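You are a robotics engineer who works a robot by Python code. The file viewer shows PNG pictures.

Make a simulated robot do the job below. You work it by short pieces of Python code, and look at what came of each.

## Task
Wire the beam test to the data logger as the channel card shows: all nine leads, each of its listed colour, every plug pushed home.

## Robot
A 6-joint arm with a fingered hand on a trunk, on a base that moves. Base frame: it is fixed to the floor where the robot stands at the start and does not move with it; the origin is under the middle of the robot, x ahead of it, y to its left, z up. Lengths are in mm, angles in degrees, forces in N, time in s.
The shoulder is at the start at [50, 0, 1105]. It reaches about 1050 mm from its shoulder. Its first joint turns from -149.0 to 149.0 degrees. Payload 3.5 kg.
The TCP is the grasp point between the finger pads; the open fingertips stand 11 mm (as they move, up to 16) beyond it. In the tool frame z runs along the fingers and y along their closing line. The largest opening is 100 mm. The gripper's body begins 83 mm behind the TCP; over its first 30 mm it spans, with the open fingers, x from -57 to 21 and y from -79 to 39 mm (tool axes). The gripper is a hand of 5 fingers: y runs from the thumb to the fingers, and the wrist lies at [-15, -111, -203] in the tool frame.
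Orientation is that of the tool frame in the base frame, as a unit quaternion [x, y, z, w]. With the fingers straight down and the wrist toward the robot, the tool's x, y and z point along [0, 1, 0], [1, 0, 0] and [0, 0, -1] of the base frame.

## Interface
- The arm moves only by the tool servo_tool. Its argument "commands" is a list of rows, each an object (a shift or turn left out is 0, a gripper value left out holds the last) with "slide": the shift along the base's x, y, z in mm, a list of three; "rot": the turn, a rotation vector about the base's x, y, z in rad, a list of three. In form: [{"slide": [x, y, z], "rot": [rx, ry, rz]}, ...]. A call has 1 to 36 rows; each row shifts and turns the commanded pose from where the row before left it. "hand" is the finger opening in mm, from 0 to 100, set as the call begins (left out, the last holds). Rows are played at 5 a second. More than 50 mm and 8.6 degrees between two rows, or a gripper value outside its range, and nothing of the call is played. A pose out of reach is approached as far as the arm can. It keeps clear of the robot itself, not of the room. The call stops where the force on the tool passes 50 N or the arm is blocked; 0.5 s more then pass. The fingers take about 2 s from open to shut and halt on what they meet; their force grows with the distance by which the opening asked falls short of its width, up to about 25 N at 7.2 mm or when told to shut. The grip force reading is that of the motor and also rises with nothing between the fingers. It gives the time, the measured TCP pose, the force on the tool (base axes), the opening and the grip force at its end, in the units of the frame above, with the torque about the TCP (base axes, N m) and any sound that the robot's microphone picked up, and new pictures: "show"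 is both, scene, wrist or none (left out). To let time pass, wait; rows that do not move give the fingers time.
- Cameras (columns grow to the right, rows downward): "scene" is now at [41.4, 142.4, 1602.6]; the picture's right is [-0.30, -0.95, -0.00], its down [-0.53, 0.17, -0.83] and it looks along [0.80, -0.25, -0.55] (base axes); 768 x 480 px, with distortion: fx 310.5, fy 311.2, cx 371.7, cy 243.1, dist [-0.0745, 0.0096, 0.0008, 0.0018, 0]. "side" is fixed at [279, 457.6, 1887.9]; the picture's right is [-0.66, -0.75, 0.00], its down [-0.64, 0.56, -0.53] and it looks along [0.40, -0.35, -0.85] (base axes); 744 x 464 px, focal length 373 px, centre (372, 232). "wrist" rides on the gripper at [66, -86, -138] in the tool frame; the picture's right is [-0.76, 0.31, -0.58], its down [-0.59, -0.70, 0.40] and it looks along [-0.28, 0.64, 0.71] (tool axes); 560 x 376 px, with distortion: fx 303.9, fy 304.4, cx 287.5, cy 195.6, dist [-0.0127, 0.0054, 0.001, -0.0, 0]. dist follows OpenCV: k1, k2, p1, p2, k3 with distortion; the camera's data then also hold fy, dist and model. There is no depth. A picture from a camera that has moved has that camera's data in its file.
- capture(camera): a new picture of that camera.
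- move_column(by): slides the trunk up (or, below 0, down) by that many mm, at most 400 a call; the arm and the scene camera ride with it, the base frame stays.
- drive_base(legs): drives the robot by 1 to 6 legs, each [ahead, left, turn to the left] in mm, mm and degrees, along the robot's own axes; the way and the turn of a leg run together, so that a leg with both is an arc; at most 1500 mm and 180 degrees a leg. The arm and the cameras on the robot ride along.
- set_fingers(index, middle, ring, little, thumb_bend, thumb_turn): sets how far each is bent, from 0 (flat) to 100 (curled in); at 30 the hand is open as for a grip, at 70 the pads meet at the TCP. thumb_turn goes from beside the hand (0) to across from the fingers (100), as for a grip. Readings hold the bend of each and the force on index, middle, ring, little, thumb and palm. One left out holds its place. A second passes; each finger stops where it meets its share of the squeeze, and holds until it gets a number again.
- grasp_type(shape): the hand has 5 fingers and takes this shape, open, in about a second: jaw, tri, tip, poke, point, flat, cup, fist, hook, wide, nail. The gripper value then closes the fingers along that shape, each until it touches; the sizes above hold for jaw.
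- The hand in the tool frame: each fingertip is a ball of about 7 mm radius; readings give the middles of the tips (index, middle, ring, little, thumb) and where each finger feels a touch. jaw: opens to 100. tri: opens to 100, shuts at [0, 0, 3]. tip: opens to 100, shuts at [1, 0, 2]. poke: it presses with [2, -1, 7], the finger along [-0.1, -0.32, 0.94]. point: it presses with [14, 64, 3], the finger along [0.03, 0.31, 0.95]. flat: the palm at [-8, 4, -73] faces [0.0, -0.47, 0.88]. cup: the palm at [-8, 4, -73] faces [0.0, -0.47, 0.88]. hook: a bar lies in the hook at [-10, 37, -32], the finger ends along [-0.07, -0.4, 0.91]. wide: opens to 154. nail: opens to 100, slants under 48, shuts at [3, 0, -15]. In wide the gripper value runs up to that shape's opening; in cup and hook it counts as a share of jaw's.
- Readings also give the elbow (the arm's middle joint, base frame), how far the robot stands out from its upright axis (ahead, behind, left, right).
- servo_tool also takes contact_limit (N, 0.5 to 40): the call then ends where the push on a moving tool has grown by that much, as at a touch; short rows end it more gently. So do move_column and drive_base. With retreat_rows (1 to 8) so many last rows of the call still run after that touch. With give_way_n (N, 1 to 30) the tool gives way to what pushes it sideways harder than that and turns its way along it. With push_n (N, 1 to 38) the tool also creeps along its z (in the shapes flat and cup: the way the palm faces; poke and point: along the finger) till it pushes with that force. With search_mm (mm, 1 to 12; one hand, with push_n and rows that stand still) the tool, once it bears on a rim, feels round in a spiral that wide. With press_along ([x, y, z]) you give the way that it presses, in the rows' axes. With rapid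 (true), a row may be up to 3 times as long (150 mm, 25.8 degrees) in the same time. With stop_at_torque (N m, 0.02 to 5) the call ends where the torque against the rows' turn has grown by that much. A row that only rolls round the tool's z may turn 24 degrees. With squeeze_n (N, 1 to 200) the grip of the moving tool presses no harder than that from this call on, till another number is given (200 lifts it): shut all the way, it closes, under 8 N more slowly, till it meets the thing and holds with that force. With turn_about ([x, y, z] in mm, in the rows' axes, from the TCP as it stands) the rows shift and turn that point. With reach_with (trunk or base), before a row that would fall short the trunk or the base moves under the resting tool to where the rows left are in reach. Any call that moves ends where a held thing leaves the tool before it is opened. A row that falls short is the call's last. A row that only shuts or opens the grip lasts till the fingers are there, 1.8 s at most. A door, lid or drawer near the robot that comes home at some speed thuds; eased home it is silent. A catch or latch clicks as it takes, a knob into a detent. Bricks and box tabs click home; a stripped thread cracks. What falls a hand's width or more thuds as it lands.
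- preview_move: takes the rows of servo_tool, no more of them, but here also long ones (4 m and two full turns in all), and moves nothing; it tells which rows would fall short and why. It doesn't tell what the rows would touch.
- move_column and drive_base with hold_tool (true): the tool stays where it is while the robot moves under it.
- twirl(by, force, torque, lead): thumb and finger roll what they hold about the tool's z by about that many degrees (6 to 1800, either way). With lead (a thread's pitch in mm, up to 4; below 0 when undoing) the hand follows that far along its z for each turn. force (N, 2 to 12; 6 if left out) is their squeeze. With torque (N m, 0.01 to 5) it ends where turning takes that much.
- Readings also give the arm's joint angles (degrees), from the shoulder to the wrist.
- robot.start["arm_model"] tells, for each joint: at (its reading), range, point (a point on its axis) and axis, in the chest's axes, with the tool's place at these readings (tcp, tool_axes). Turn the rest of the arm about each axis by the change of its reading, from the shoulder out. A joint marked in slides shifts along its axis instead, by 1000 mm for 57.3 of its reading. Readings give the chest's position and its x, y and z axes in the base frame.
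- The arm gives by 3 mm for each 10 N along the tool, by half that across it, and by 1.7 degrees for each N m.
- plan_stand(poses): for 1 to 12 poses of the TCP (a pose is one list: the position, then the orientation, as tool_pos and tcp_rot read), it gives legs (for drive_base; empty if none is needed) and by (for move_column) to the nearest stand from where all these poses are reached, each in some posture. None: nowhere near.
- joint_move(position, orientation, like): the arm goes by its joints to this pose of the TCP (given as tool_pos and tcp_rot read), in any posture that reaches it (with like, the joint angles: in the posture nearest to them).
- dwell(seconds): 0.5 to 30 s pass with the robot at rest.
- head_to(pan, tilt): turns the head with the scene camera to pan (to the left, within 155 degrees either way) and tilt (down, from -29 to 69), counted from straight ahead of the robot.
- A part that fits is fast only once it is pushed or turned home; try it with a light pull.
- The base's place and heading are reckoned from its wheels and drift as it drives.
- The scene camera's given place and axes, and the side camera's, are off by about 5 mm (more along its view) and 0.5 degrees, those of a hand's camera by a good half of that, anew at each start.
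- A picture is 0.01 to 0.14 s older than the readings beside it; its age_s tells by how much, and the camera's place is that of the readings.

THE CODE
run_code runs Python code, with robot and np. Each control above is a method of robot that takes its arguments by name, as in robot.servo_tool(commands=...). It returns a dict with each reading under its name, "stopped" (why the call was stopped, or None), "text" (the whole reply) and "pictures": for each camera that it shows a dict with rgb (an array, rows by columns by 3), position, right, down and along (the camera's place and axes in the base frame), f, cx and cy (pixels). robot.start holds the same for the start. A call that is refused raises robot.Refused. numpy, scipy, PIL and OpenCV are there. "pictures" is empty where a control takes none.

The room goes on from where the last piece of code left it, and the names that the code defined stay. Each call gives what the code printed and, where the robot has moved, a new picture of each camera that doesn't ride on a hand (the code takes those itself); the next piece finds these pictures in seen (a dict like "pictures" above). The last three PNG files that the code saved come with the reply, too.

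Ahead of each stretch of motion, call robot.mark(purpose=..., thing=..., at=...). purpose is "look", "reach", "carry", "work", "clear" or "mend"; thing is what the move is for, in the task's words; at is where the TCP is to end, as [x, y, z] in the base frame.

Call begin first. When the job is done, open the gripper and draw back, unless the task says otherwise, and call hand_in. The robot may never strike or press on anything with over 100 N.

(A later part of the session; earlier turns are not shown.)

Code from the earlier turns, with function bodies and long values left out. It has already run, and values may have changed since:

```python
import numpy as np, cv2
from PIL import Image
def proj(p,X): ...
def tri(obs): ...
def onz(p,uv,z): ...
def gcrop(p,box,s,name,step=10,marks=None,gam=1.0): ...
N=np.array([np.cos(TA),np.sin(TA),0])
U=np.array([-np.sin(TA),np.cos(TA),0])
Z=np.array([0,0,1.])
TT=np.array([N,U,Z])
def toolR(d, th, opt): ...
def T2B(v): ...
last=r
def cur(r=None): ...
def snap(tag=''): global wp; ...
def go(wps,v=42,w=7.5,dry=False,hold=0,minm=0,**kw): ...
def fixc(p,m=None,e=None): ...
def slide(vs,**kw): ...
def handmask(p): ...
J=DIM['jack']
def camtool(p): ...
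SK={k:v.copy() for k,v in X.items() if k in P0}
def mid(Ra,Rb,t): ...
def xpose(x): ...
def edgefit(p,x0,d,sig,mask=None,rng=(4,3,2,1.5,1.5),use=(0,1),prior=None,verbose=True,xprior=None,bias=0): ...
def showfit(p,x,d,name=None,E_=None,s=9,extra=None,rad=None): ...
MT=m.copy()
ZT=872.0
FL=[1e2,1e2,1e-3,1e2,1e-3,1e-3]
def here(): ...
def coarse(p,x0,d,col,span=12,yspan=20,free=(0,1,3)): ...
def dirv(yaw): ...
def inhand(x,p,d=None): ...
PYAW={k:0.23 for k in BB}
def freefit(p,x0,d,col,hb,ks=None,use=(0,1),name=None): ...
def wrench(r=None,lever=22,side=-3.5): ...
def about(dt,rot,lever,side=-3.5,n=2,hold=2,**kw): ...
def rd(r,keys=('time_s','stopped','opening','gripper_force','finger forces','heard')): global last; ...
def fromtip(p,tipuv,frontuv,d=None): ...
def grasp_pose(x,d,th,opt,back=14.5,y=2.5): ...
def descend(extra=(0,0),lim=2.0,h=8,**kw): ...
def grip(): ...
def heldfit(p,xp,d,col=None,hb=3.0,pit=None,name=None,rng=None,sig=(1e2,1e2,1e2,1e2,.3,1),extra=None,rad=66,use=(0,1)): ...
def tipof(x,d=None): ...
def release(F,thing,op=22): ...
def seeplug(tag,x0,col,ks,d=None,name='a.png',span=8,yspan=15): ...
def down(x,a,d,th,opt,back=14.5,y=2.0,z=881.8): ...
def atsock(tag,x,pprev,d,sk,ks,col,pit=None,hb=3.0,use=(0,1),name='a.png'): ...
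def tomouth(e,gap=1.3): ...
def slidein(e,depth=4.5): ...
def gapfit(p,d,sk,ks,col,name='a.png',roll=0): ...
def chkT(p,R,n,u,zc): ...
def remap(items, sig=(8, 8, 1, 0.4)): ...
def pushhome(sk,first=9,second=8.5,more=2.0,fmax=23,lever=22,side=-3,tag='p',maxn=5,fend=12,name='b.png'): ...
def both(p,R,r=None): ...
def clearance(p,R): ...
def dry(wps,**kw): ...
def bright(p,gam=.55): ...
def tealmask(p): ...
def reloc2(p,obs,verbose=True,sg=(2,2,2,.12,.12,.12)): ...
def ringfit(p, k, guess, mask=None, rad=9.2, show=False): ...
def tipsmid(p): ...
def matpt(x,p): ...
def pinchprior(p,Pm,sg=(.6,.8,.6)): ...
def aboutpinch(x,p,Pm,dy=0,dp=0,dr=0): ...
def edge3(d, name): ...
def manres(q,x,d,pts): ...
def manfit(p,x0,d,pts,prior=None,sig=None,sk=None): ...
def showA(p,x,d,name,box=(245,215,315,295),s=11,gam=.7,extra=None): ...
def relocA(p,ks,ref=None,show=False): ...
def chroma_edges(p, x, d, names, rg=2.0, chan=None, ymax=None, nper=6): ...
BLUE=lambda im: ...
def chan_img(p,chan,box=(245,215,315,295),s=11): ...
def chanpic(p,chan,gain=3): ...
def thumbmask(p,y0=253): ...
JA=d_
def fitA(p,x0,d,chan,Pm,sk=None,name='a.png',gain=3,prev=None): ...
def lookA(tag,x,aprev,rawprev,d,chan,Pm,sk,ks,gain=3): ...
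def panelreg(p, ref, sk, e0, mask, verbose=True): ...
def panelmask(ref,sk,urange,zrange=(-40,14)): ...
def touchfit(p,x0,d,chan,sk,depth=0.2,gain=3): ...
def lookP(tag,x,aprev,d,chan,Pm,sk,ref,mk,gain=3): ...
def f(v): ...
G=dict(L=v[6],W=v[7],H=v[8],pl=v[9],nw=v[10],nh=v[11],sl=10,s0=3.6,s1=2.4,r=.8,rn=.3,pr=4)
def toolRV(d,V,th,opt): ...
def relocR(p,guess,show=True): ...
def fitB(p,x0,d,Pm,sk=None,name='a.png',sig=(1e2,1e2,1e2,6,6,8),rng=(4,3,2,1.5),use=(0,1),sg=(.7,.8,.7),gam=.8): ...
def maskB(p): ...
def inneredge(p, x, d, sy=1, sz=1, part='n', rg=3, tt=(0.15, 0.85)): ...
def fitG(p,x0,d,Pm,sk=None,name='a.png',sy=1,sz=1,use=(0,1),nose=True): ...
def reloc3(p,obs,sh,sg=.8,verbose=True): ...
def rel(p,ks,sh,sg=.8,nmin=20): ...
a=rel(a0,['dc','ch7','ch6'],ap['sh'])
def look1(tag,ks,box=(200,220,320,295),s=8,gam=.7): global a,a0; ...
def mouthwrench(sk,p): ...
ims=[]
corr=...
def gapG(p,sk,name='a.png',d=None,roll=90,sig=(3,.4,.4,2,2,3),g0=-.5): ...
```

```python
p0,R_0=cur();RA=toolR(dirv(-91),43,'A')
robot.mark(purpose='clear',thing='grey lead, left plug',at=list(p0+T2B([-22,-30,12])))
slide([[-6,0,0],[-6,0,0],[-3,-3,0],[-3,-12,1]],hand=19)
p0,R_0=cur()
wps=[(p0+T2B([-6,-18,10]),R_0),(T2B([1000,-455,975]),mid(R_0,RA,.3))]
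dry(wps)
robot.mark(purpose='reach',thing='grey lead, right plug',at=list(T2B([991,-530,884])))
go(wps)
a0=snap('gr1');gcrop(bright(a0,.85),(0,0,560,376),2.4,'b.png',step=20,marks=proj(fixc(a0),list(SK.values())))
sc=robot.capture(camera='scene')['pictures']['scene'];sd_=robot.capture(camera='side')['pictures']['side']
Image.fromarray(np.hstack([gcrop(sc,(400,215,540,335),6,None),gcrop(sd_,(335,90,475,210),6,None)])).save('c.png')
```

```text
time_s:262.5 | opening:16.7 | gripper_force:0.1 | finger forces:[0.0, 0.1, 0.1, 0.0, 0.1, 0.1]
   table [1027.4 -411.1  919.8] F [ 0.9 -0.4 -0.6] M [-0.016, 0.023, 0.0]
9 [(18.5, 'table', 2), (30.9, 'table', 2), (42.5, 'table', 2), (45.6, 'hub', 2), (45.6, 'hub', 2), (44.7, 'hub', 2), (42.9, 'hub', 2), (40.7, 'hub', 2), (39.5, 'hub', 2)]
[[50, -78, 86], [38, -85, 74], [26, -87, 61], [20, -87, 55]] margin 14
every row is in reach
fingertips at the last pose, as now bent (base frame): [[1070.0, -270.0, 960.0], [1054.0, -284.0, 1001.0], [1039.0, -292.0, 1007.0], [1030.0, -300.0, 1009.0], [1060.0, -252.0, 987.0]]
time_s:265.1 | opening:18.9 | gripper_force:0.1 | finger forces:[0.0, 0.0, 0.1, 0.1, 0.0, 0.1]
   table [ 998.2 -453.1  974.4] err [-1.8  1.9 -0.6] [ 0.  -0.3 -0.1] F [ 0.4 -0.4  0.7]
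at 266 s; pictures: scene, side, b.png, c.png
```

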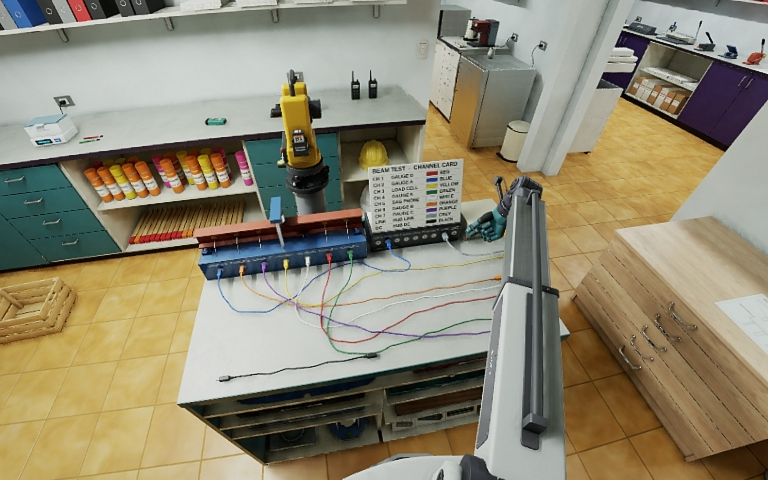

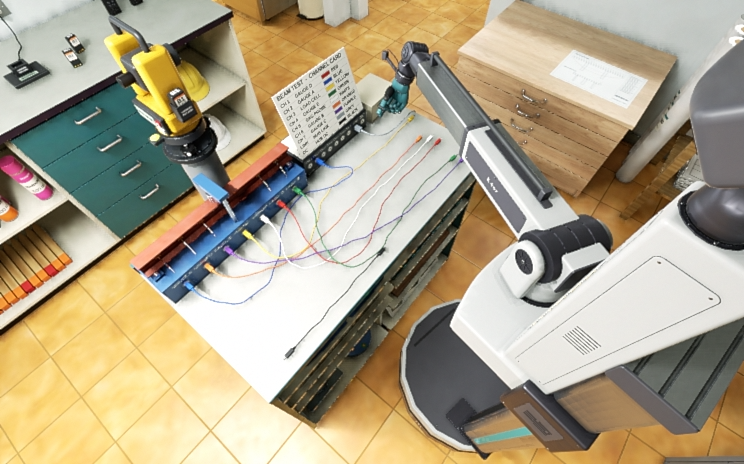

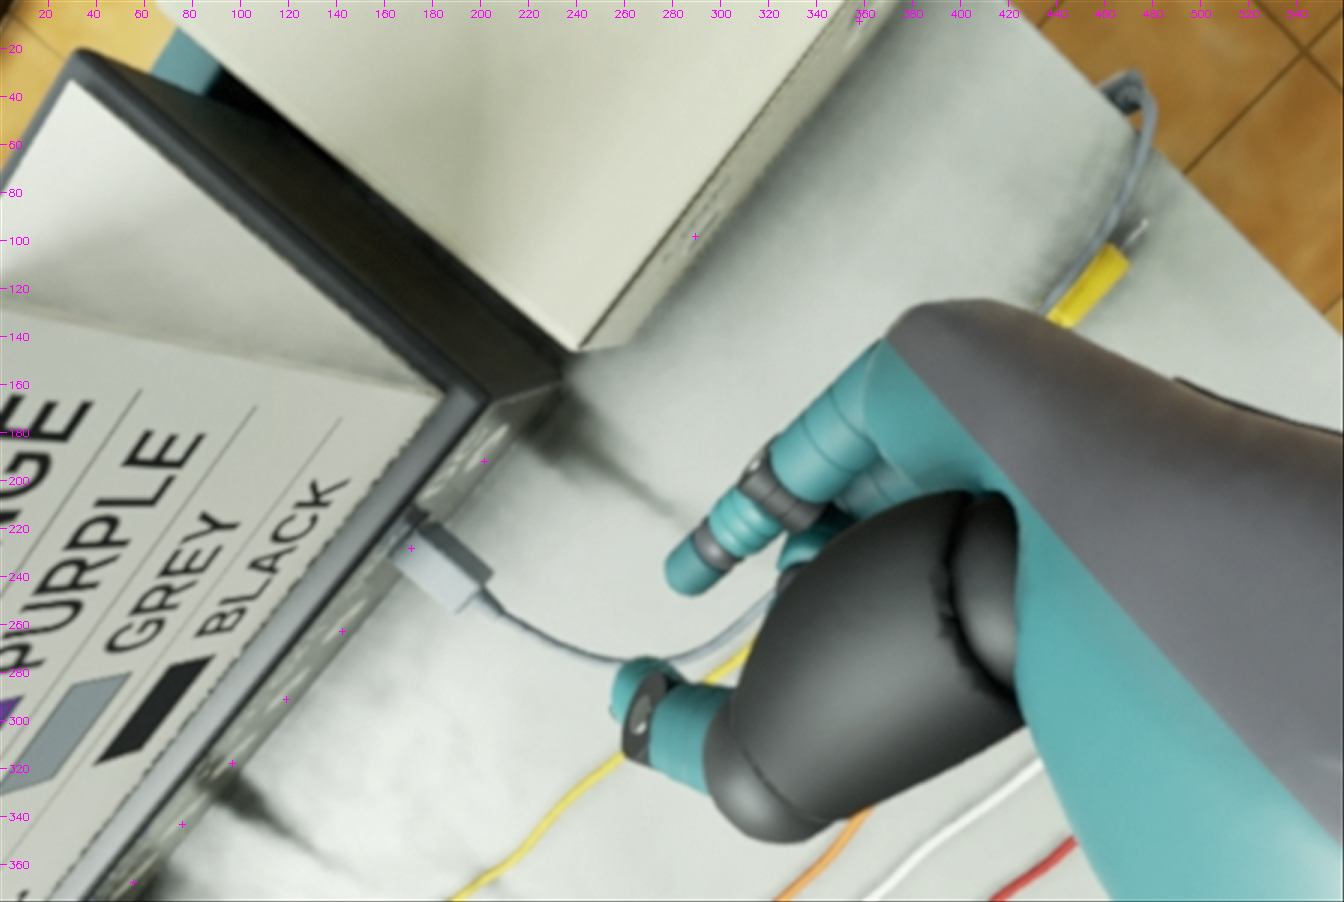

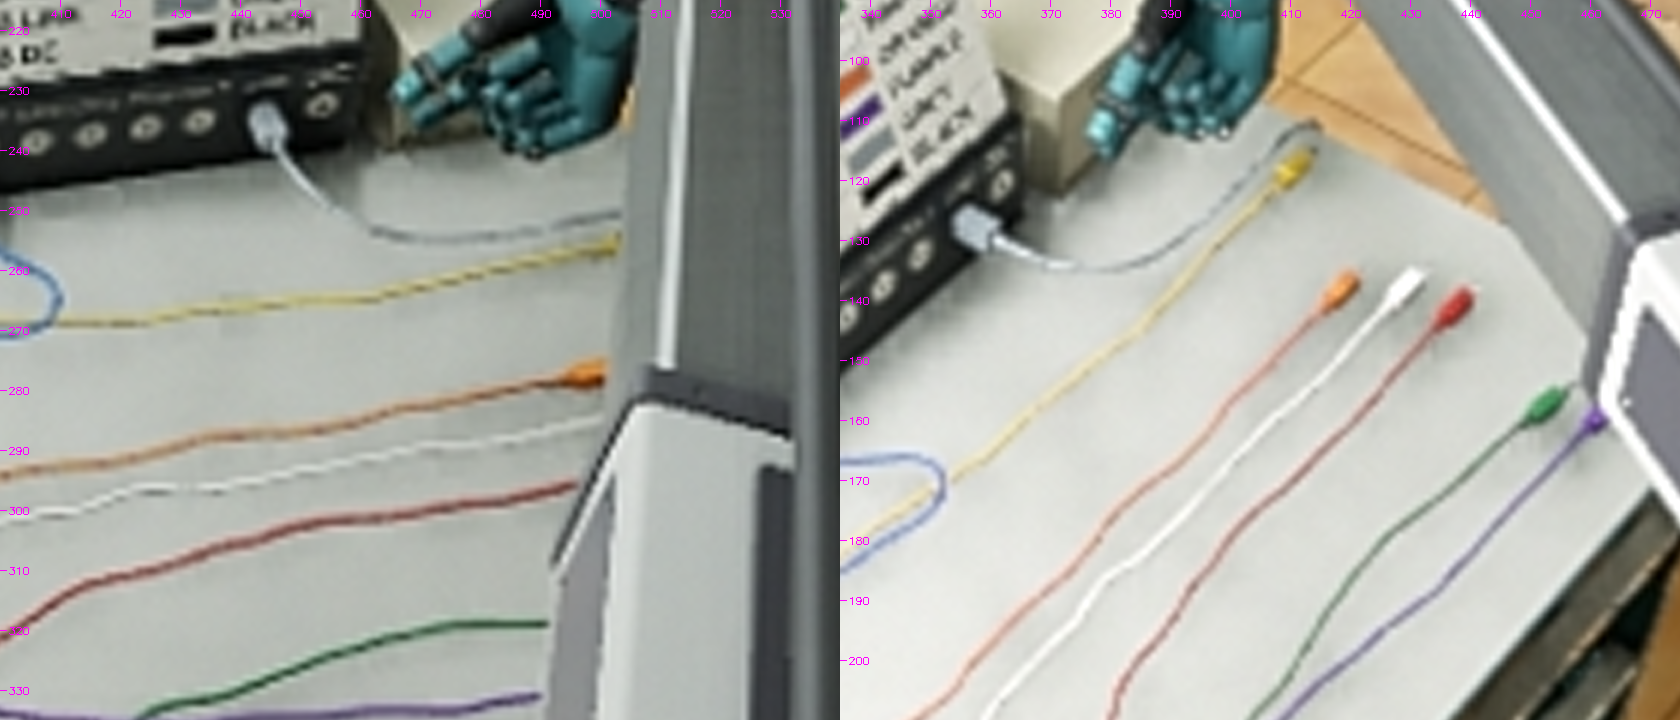

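```python
g1=a0;q=fixc(g1);print(TT@q['position'])
Image.fromarray(np.hstack([gcrop(bright(g1,.75),(425,10,515,140),7,None),gcrop(sd_,(395,98,430,135),24,None,step=5)[:888].repeat(1,0)[:888] if False else cv2.resize(gcrop(sd_,(395,98,430,135),24,None,step=5),(860,910))])).save('a.png')
for uv in[(425,2),(460,37),(490,67),(555,133)]: print('edge',TT@onz(q,uv,ZT))
for uv in[(437,126),(455,103),(468,84),(476,65)]: print('cable',TT@onz(q,uv,ZT+2))
print('yel',TT@onz(q,(455,118),ZT+5.6),TT@onz(q,(477,92),ZT+5.6))
print('hub corners',TT@onz(q,(240,146),958),TT@onz(q,(348,2),958),TT@onz(q,(262,142),ZT),TT@onz(q,(372,5),ZT))
```

```text
[1033.9 -513.3 1135.4]
edge [1033.  -646.7  872. ]
edge [ 994.7 -646.3  872. ]
edge [ 961.  -646.1  872. ]
edge [ 884.7 -645.1  872. ]
cable [ 959.4 -587.2  874. ]
cable [ 961.8 -609.   874. ]
cable [ 964.9 -625.5  874. ]
cable [ 970.7 -639.2  874. ]
yel [ 954.4 -599.8  877.6] [ 956.2 -624.4  877.6]
hub corners [1059.6 -482.2  958. ] [1063.7 -577.9  958. ] [1059.8 -482.3  872. ] [1062.5 -619.5  872. ]
at 266 s; pictures: a.png
```

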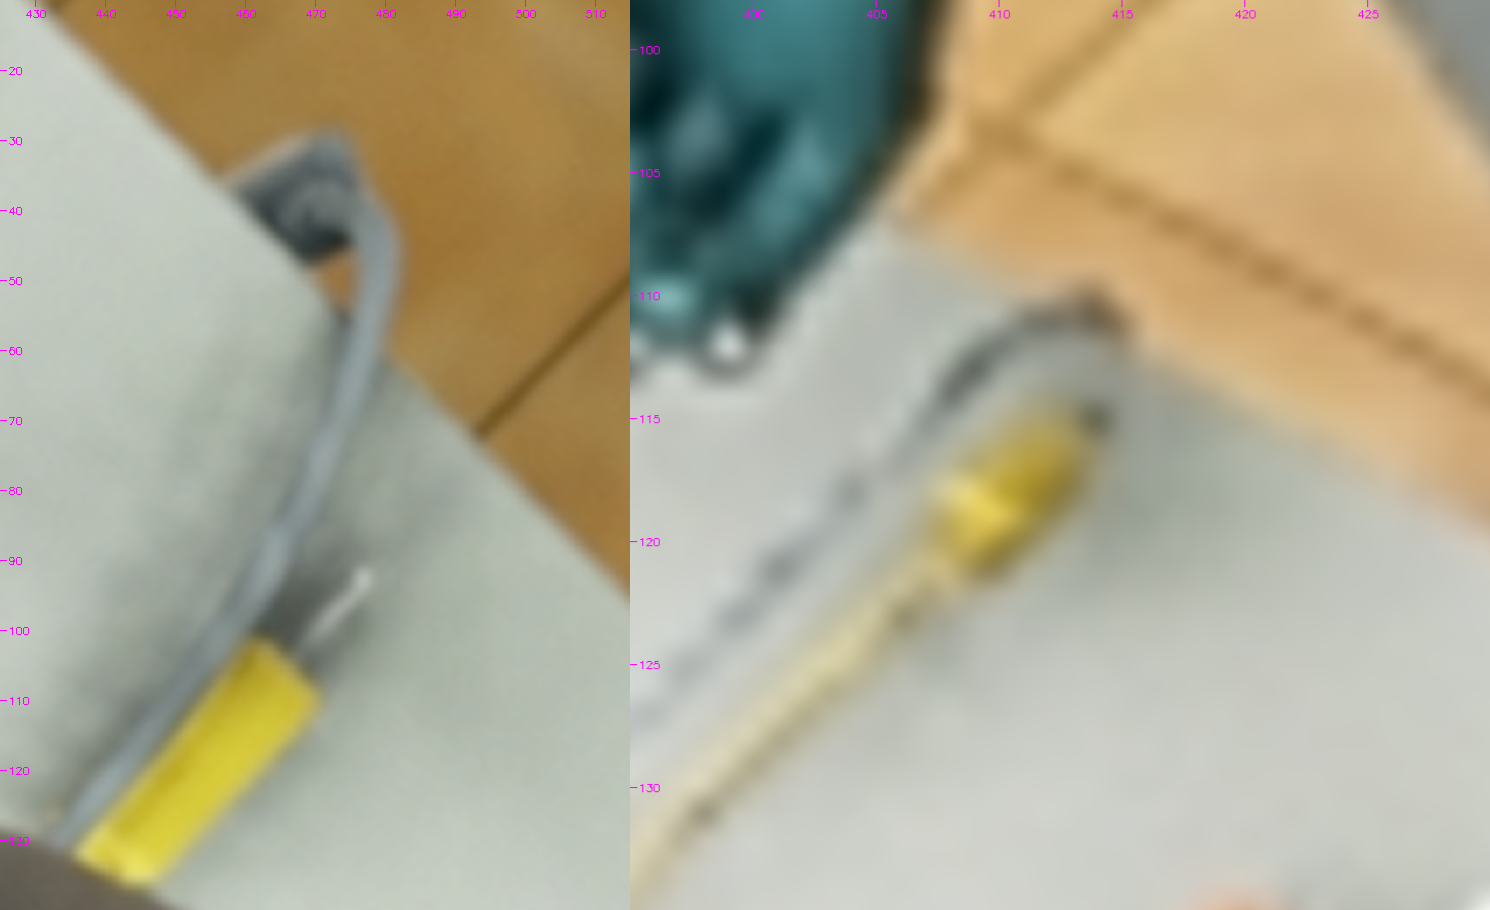

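```python
YEL=lambda im:np.minimum(im[...,0],im[...,1])-im[...,2]
xy=np.r_[955.3,-610,ZT+5.65,-86,0,0]
gq=fixc(g1,np.zeros(6),np.r_[T2B([0,4.5,.3]),0,0,0])
gq=fixc(g1,None,np.r_[T2B([0,4.5,.3]),0,0,0]);gq=dict(gq);MT_=MT
gq=fixc(g1,np.zeros(6),np.r_[T2B([0,4.5,.3]),0,0,0])
xy,E_=edgefit(chanpic(gq,YEL,1.5),xy+[0,4.5,0,0,0,0],JA,FL,rng=(5,3,2,1.5),use=(0,),mask=handmask(g1));showfit(gq,xy,JA,'a.png',E_,rad=50)
Rg=toolR(dirv(-75),40,'B');o,R=xpose(xy);pg=o-R[:,0]*15.5-Rg@np.array([0,0,3.]);pg[2]=900
print(TT@pg,both(pg,Rg),both(pg-Z*18-N*13,Rg),clearance(pg,Rg))
p0,R_0=cur();RB0=toolR(N,40,'B')
wps=[(T2B([975,-500,985]),mid(R_0,RB0,.55)),(T2B([955,-560,965]),toolR(dirv(-25),40,'B')),(T2B([950,-588,930]),toolR(dirv(-65),40,'B')),(pg,Rg)]
dry(wps)
```

```text
gr1 fit [ 956.5 -606.1  877.6  -88.1   -0.    -0. ] sd [0.2 0.2 0.  0.6 0.  0. ] n 53 med|e| 0.24 mean 0.04
[ 955.4 -588.7  900. ] ([[10, 79, 0, 18, 130, 94, -18], [10, 79, 0, 18, -50, -94, 162]], 802) ([[10, 77, 0, 18, 130, 92, -17], [10, 77, 0, 18, -50, -92, 163]], 794) (21.1, 'table', 6)
18 [(46.3, 'hub', 2), (55.9, 'hub', 2), (63.3, 'hub', 0), (68.8, 'hub', 0), (73.9, 'hub', 0), (79.6, 'hub', 0), (85.0, 'hub', 0), (86.9, 'hub', 1), (87.8, 'hub', 1), (88.4, 'hub', 1), (84.9, 'table', 6), (80.4, 'table', 6), (75.5, 'table', 6), (69.5, 'table', 6), (62.0, 'table', 6), (52.3, 'table', 6), (32.9, 'table', 6), (21.1, 'table', 6)]
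[[19, -83, 56], [7, -64, 62], [-15, -52, 85], [-43, -52, 118], [-53, -68, 139], [-52, -86, 154], [-50, -94, 162]] margin 3
every row is in reach
fingertips at the last pose, as now bent (base frame): [[1033.0, -414.0, 899.0], [1047.0, -375.0, 920.0], [1043.0, -358.0, 916.0], [1038.0, -347.0, 917.0], [1064.0, -399.0, 899.0]]
at 266 s; pictures: scene, side, a.png
```

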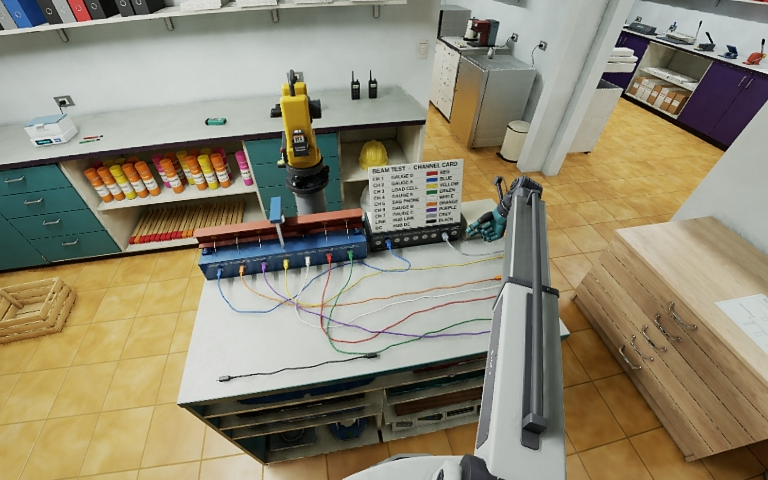

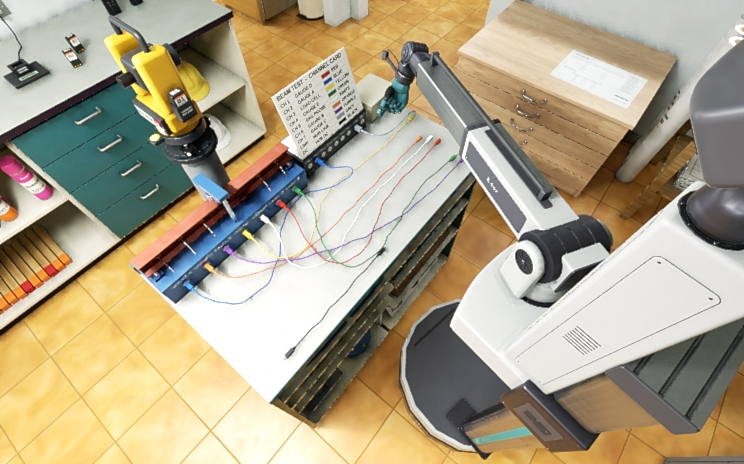

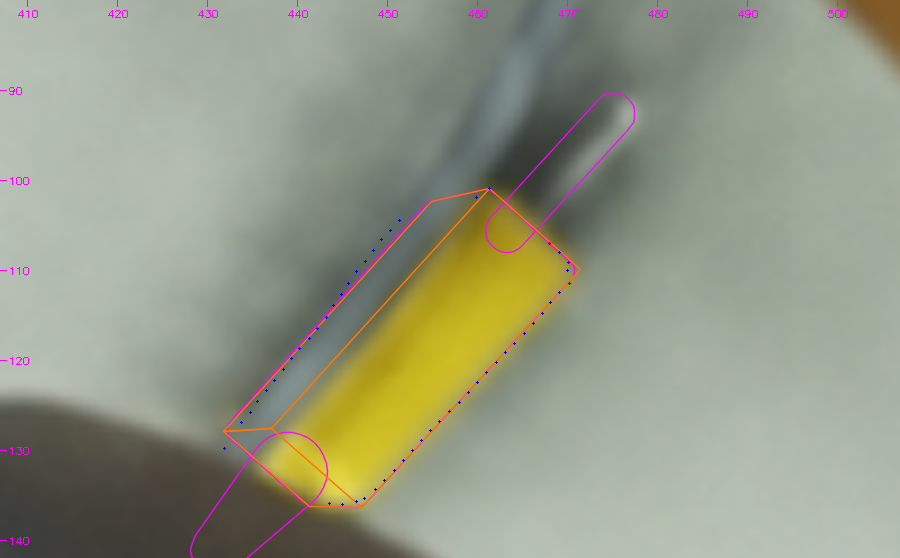

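```python
robot.mark(purpose='reach',thing='yellow lead, right plug',at=list(pg-Z*18))
pg2=pg-N*8;wps[-1]=(pg2,Rg)
go(wps,hand=17)
a0=snap('yr1');gcrop(bright(a0,.85),(0,0,560,376),2.4,'b.png',step=20);print(last['fingertips'],last['joint angles'])
x=coarse(a0,xy,J,'yellow',span=8,yspan=10);x,E_=edgefit(a0,x,JA,FL,rng=(2,1.5,1.5));showfit(a0,x,JA,'a.png',E_,rad=66);inhand(x,a0)
```

```text
time_s:269.5 | opening:17.2 | gripper_force:0.0 | finger forces:[0.1, 0.0, 0.1, 0.0, 0.0, 0.0]
   table [ 948.4 -589.4  899.8] err [ 0.9 -0.7 -0.2] [-0.2 -0.3 -0. ] F [-0.  -0.6  0.7]
[[1.1, 15.4, 2.9], [-9.0, -12.1, -31.6], [-23.7, -16.6, -40.5], [-32.1, -16.6, -49.2], [-0.4, -15.5, 1.6]] [10.0, 78.4, 0.0, 18.2, -50.4, -93.5, 162.1]
yr1 fit [ 955.2 -610.3  877.6  -99.5    0.    -0. ] sd [0.1 0.2 0.  0.7 0.  0. ] n 29 med|e| 0.63 mean 0.14
   centre in tool [-7.  -5.9 25.2] tcp [ 948.8 -588.1  901.4]
at 270 s; pictures: scene, side, b.png, a.png
```

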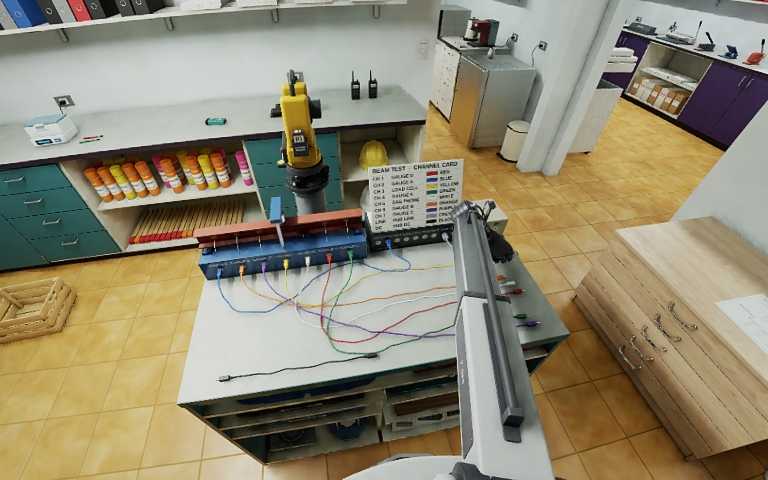

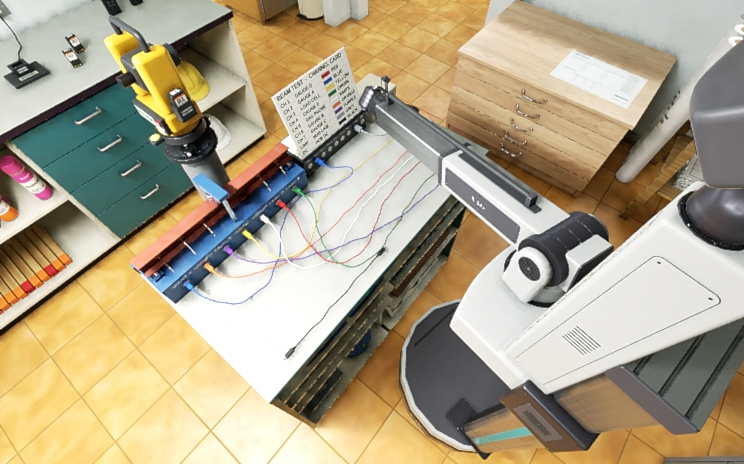

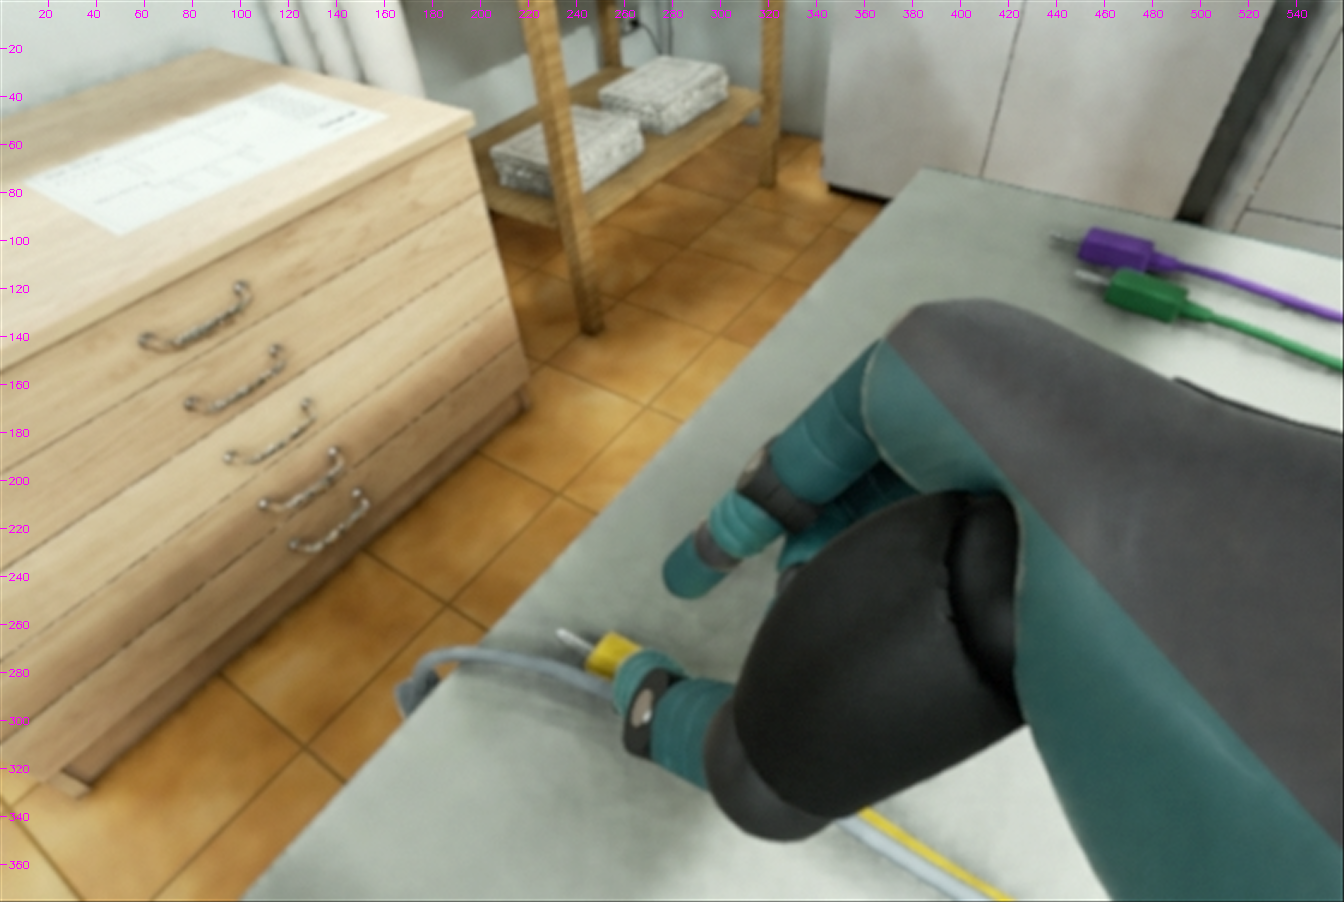

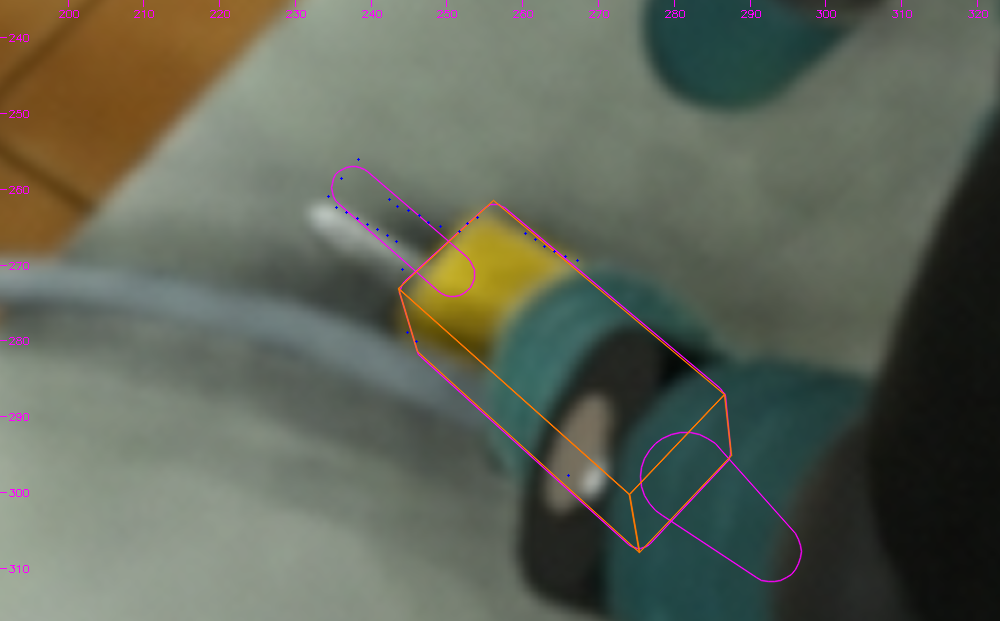

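```python
y1=a0;qa=fixc(g1);qb=fixc(y1)
print('pin tip',TT@onz(qa,(476.7,92.3),ZT+5.65),TT@onz(qb,(232,263.2),ZT+5.65))
sh=onz(qb,(232,263.2),ZT+5.65)-onz(qa,(476.7,92.3),ZT+5.65);qa=fixc(g1,None,np.r_[sh,0,0,0])
ca=np.array([(437,126),(446,114),(455,103),(463,91),(469,79),(473,67),(477,55),(479,46),(476,40),(471,38.5)],float)
cb=np.array([(254,288),(246,284),(238,279.5),(228,276),(215,273.5),(200,272),(190,271.5),(182,273.5),(177,279),(173,285)],float)
from scipy.interpolate import interp1d
fa=interp1d(np.arange(len(ca)),ca,axis=0)
for uv in cb:
    best=min(((sum(tri([(qa,fa(t)),(qb,uv)])[1]),t) for t in np.linspace(0,len(ca)-1,90)));X,er=tri([(qa,fa(best[1])),(qb,uv)]);print(uv,TT@X,er,round(best[1],1))
x,E_=edgefit(y1,np.r_[955.5,-610,ZT+5.65,-88,0,0],JA,[1e2,1e2,.001,1.,.001,.001],rng=(3,2,1.5,1.5));showfit(y1,x,JA,'a.png',E_,rad=66)
gcrop(bright(y1,.7),(150,255,220,315),12,'b.png',step=5);
```

```text
pin tip [ 956.3 -624.1  877.6] [ 957.  -624.2  877.6]
[254. 288.] [ 962.1 -602.9  874.4] [0.05, 0.06] 1.4
[246. 284.] [ 964.3 -606.2  880. ] [0.18, 0.24] 1.9
[238.  279.5] [ 968.1 -607.1  890.9] [0.06, 0.08] 2.4
[228. 276.] [ 969.  -614.6  889. ] [0.11, 0.15] 3.1
[215.  273.5] [ 971.5 -623.   887.8] [0.1, 0.13] 4.0
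[200. 272.] [ 976.8 -628.4  892.8] [0.04, 0.05] 5.1
[190.  271.5] [ 979.7 -633.5  893.2] [0.03, 0.04] 5.8
[182.  273.5] [ 980.2 -645.3  880.1] [0.02, 0.02] 6.7
[177. 279.] [ 980.6 -658.5  860.2] [0.14, 0.18] 7.7
[173. 285.] [ 984.8 -658.7  858.5] [0.06, 0.07] 8.7
yr1 fit [ 956.8 -609.7  877.6  -87.7   -0.    -0. ] sd [0.1 0.2 0.  0.5 0.  0. ] n 30 med|e| 0.07 mean 0.02
at 270 s; pictures: a.png, b.png
```

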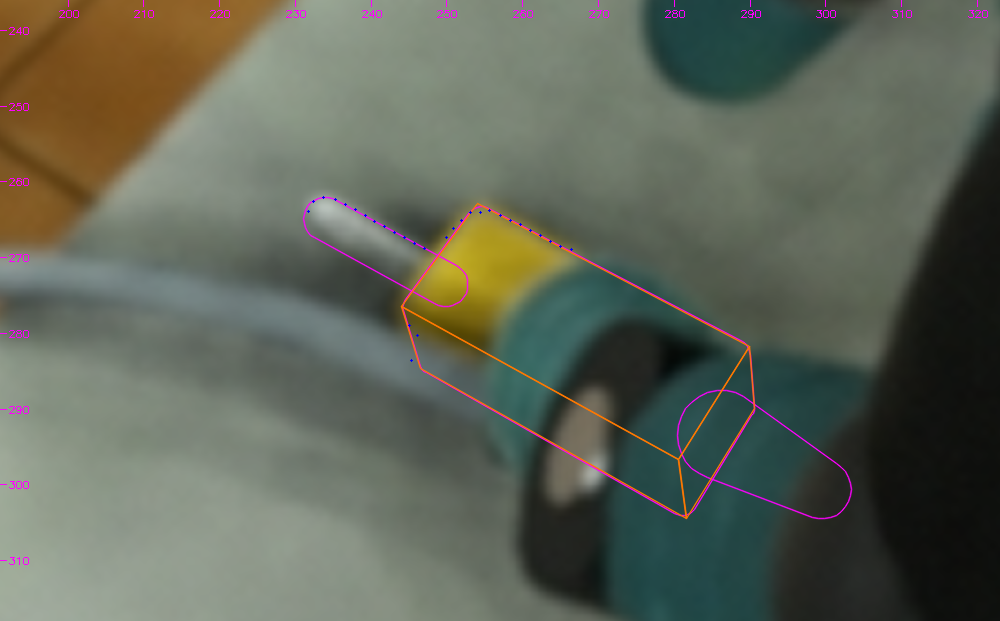

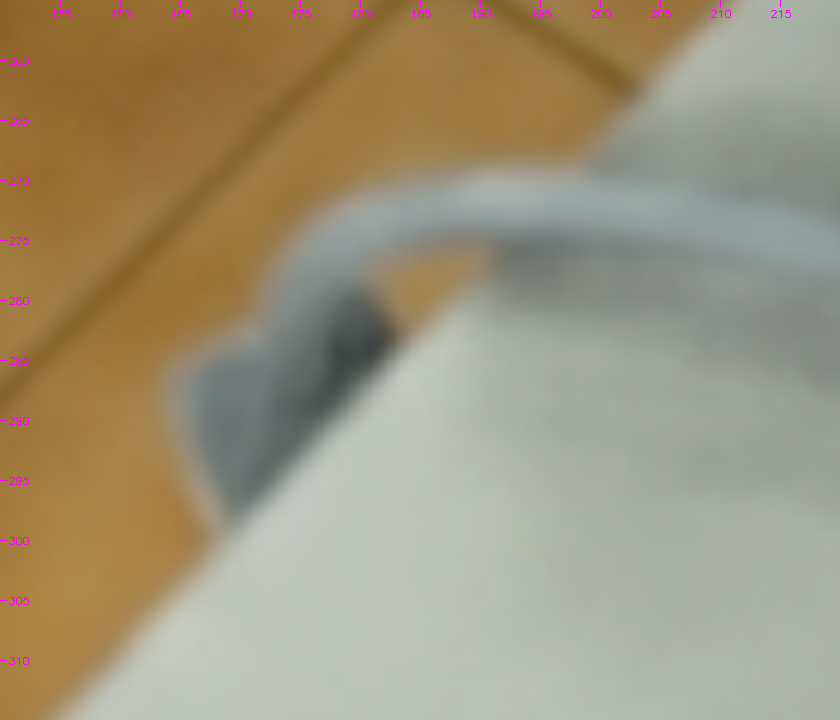

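```python
o,R=xpose(x);tp,tR=camtool(y1)
thumb=o-R[:,0]*17.5-N*.8;pt=thumb-tR@np.array([0,-15.8,2.8]);pt[2]=896.5;d=TT@(pt-tp);print(d)
slide([[d[0]/2,d[1]/2,d[2]*.3],[d[0]/2,d[1]/2,d[2]*.7]])
r=robot.servo_tool(commands=[{'slide':[0,0,0]}]*1+[{'slide':[float(v) for v in T2B([-s_,0,0])]} for s_ in(3,5,6,4)],push_n=2.5,press_along=[0,0,-1]);rd(r);print(here(),TT@np.array(r['force']),r.get('touch'))
a0=snap('yr2');gcrop(bright(a0,.7),(170,210,330,330),6,'a.png');
```

```text
[-9.2 -6.4 -4.9]
time_s:270.8 | opening:17.2 | gripper_force:0.0 | finger forces:[0.1, 0.0, 0.1, 0.0, 0.0, 0.0]
   table [ 940.  -595.4  897. ] F [-0.1  1.   0.9] M [0.039, -0.007, 0.01]
time_s:272.4 | opening:17.2 | gripper_force:0.0 | finger forces:[0.0, 0.1, 0.0, 0.1, 0.0, 0.0]
[ 922.6 -596.2  895.2] [ 0.3 -0.4 -0.4] None
at 273 s; pictures: scene, side, a.png
```

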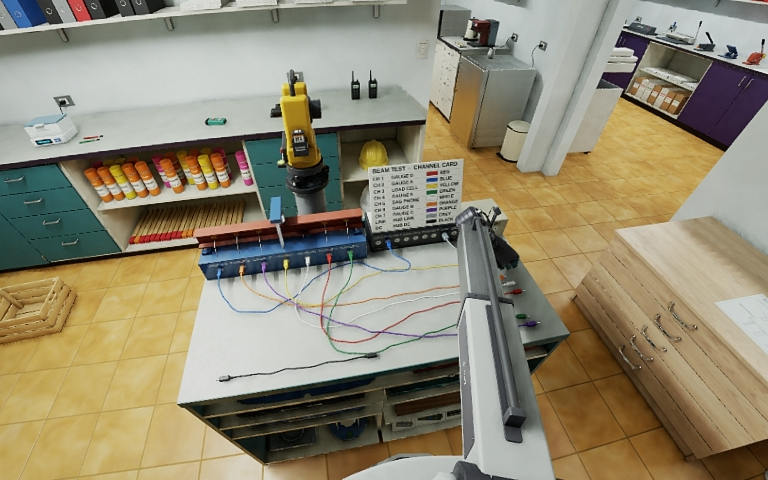

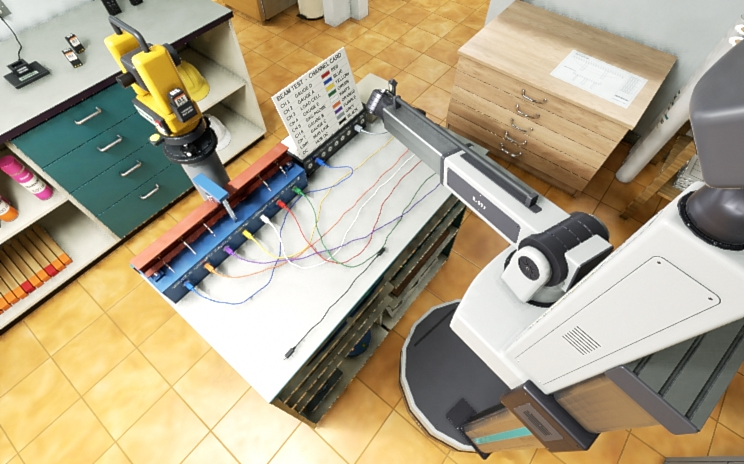

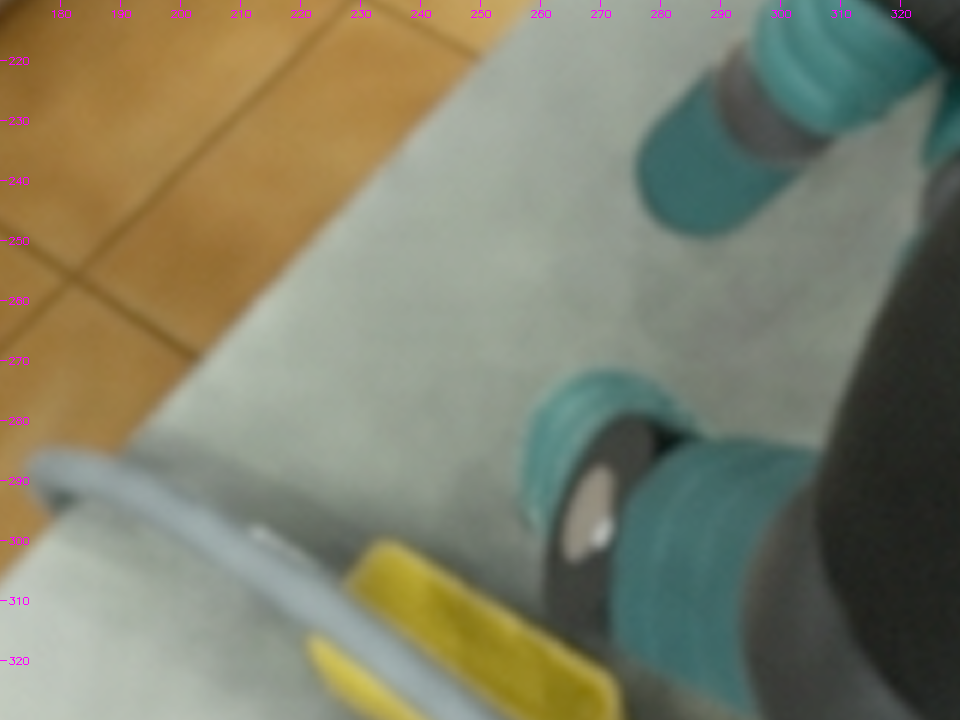

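```python
y2=a0;gcrop(bright(y2,.8),(0,0,560,376),2.4,'b.png',step=20)
gcrop(bright(y2,.7),(140,260,340,376),6,'a.png');print(last['text'][:900])
sd_=robot.capture(camera='side')['pictures']['side'];gcrop(sd_,(345,85,455,165),9,'c.png');
```

```text
time_s: 272.4
tool_pos: [1015.8, -418.1, 895.2]
tcp_rot: [0.794, -0.501, 0.291, 0.182]
force: [0.4, -0.3, -0.4]
moment: [-0.01, -0.03, 0.01]
opening: 17.2
gripper_force: 0.0
shape: tip
bend: [62.0, 91.0, 94.0, 96.0, 63.0, 100.0]
finger forces: [0.0, 0.1, 0.0, 0.1, 0.0, 0.0]
fingertips: [[1.1, 15.4, 2.9], [-9.0, -12.1, -31.6], [-23.7, -16.6, -40.5], [-32.1, -16.6, -49.2], [-0.7, -15.5, 2.4]]
joint angles: [11.2, 77.7, 0.0, 16.9, -50.6, -92.0, 161.7]
elbow: [958.3, -222.8, 1061.8]
joints allow a turn about the tool's z of: [10.0, -140.0]
trunk travel left (down, up): [-701.0, 9.0]
robot x, y, heading: [260.9, -91.8, -0.0]
stands out: [841.0, 338.0, 310.0, 344.0]
chest position: [261.4, -89.4, 1205.4]
chest axes: [[1.0, -0.0058, 0.0003], [0.0058, 1.0, -0.0003], [-0.0003, 0.0003, 1.0]]
head pan, tilt: [0.0, 45.0]
at 275 s; pictures: b.png, a.png, c.png
```

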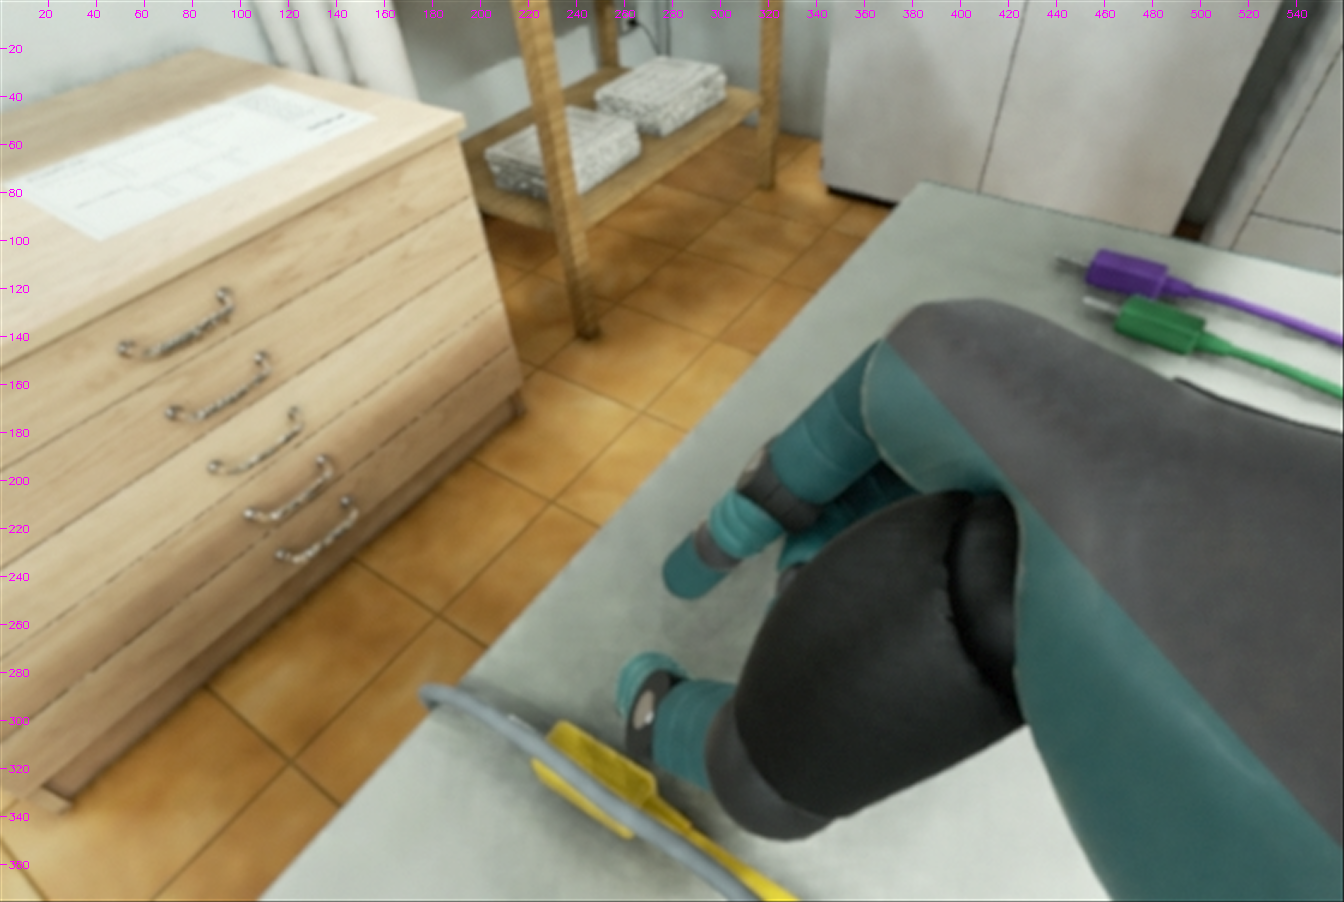

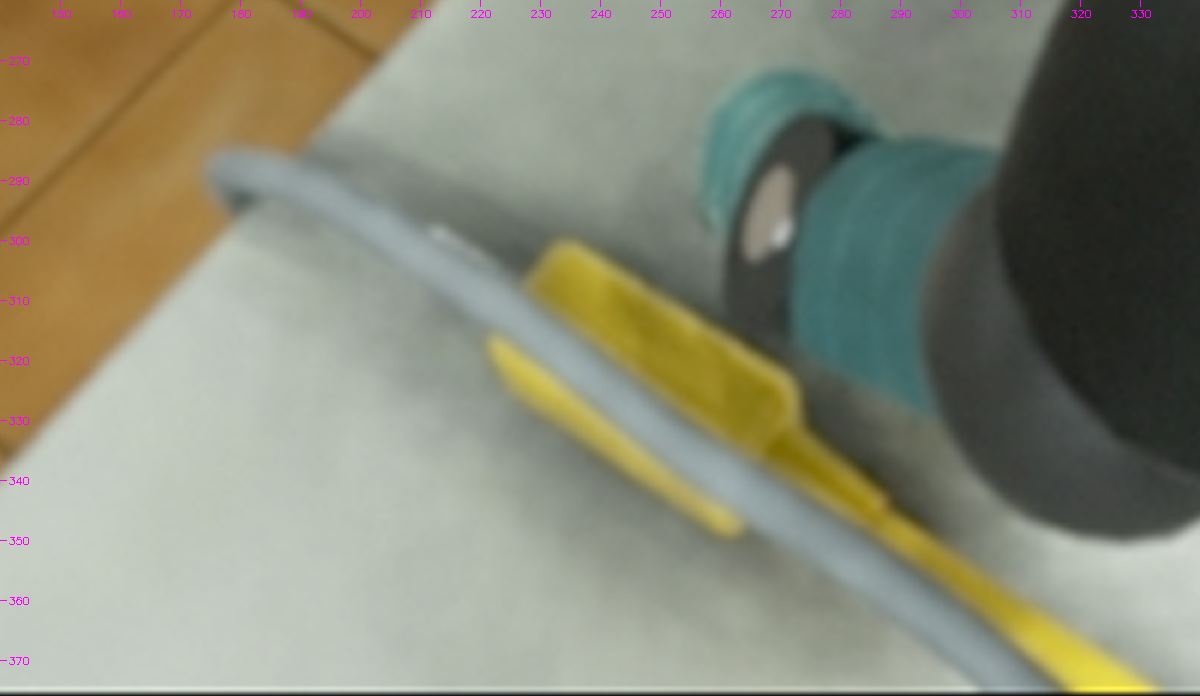

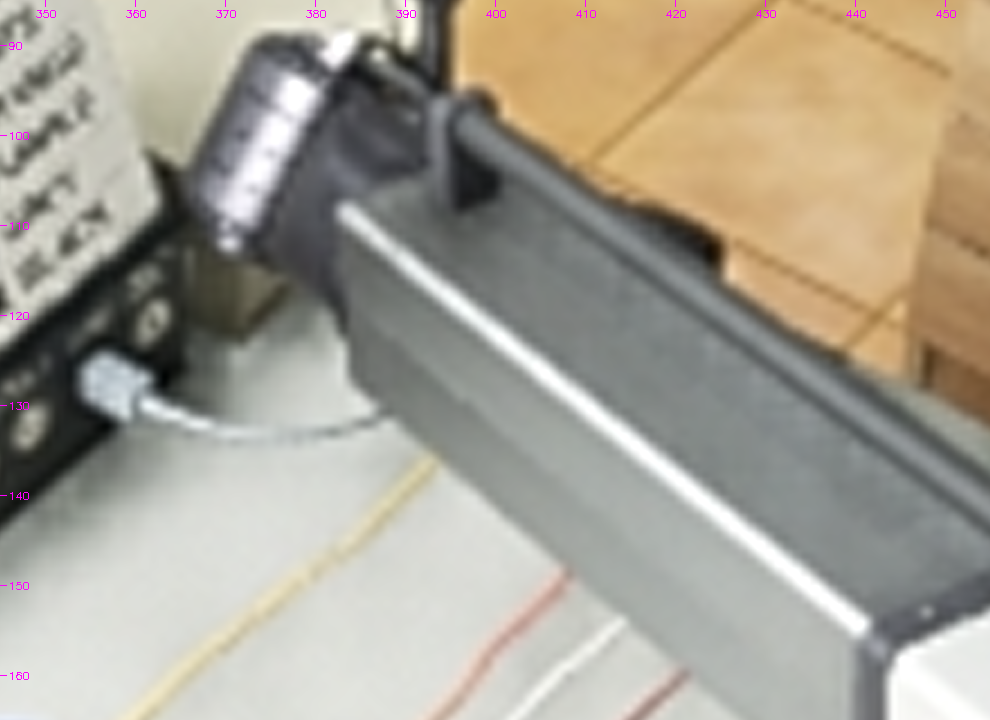

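```python
y3=snap('yr3');im=gcrop(bright(y3,.7),(140,260,340,376),5,None)
x,E_=edgefit(chanpic(y3,YEL,2),x,JA,[3,3,.001,2,.001,.001],rng=(3,2,1.5),use=(0,),mask=handmask(y3))
Image.fromarray(im).save('a.png')
for zz in(880,886,892): print(zz,[ (TT@onz(fixc(y3),uv,zz))[:2].round(0).tolist() for uv in[(190,291),(215,305),(250,332),(310,373)]])
R1=toolR(dirv(-68),40,'B');R2=toolR(dirv(-48),40,'B');th_=np.array([0,-15.5,2.6])
def atthumb(n,u,z,R): p=T2B([n,u,0])-R@th_;p[2]=z;return p
wps=[(atthumb(941,-618,893,R1),R1),(atthumb(972,-620,892.5,mid(R1,R2,.5)),mid(R1,R2,.5)),(atthumb(1004,-618,892.5,R2),R2)]
dry(wps,v=14)
```

```text
yr3 fit [ 956.9 -610.4  877.7  -88.6   -0.     0. ] sd [0.1 0.1 0.  0.3 0.  0. ] n 57 med|e| 0.22 mean -0.19
880 [[960.0, -637.0], [959.0, -618.0], [960.0, -592.0], [959.0, -556.0]]
886 [[961.0, -633.0], [960.0, -616.0], [961.0, -591.0], [960.0, -555.0]]
892 [[962.0, -630.0], [961.0, -613.0], [962.0, -589.0], [962.0, -555.0]]
8 [(15.4, 'table', 6), (14.3, 'table', 6), (13.9, 'table', 6), (13.7, 'table', 6), (13.6, 'table', 6), (13.6, 'table', 6), (13.6, 'table', 6), (13.6, 'table', 6)]
[[-51, -90, 160], [-53, -80, 153], [-54, -71, 146], [-54, -70, 145]] margin 12
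every row is in reach
fingertips at the last pose, as now bent (base frame): [[1081.0, -449.0, 891.0], [1074.0, -409.0, 911.0], [1063.0, -395.0, 909.0], [1053.0, -388.0, 909.0], [1100.0, -424.0, 890.0]]
at 275 s; pictures: scene, side, a.png
```

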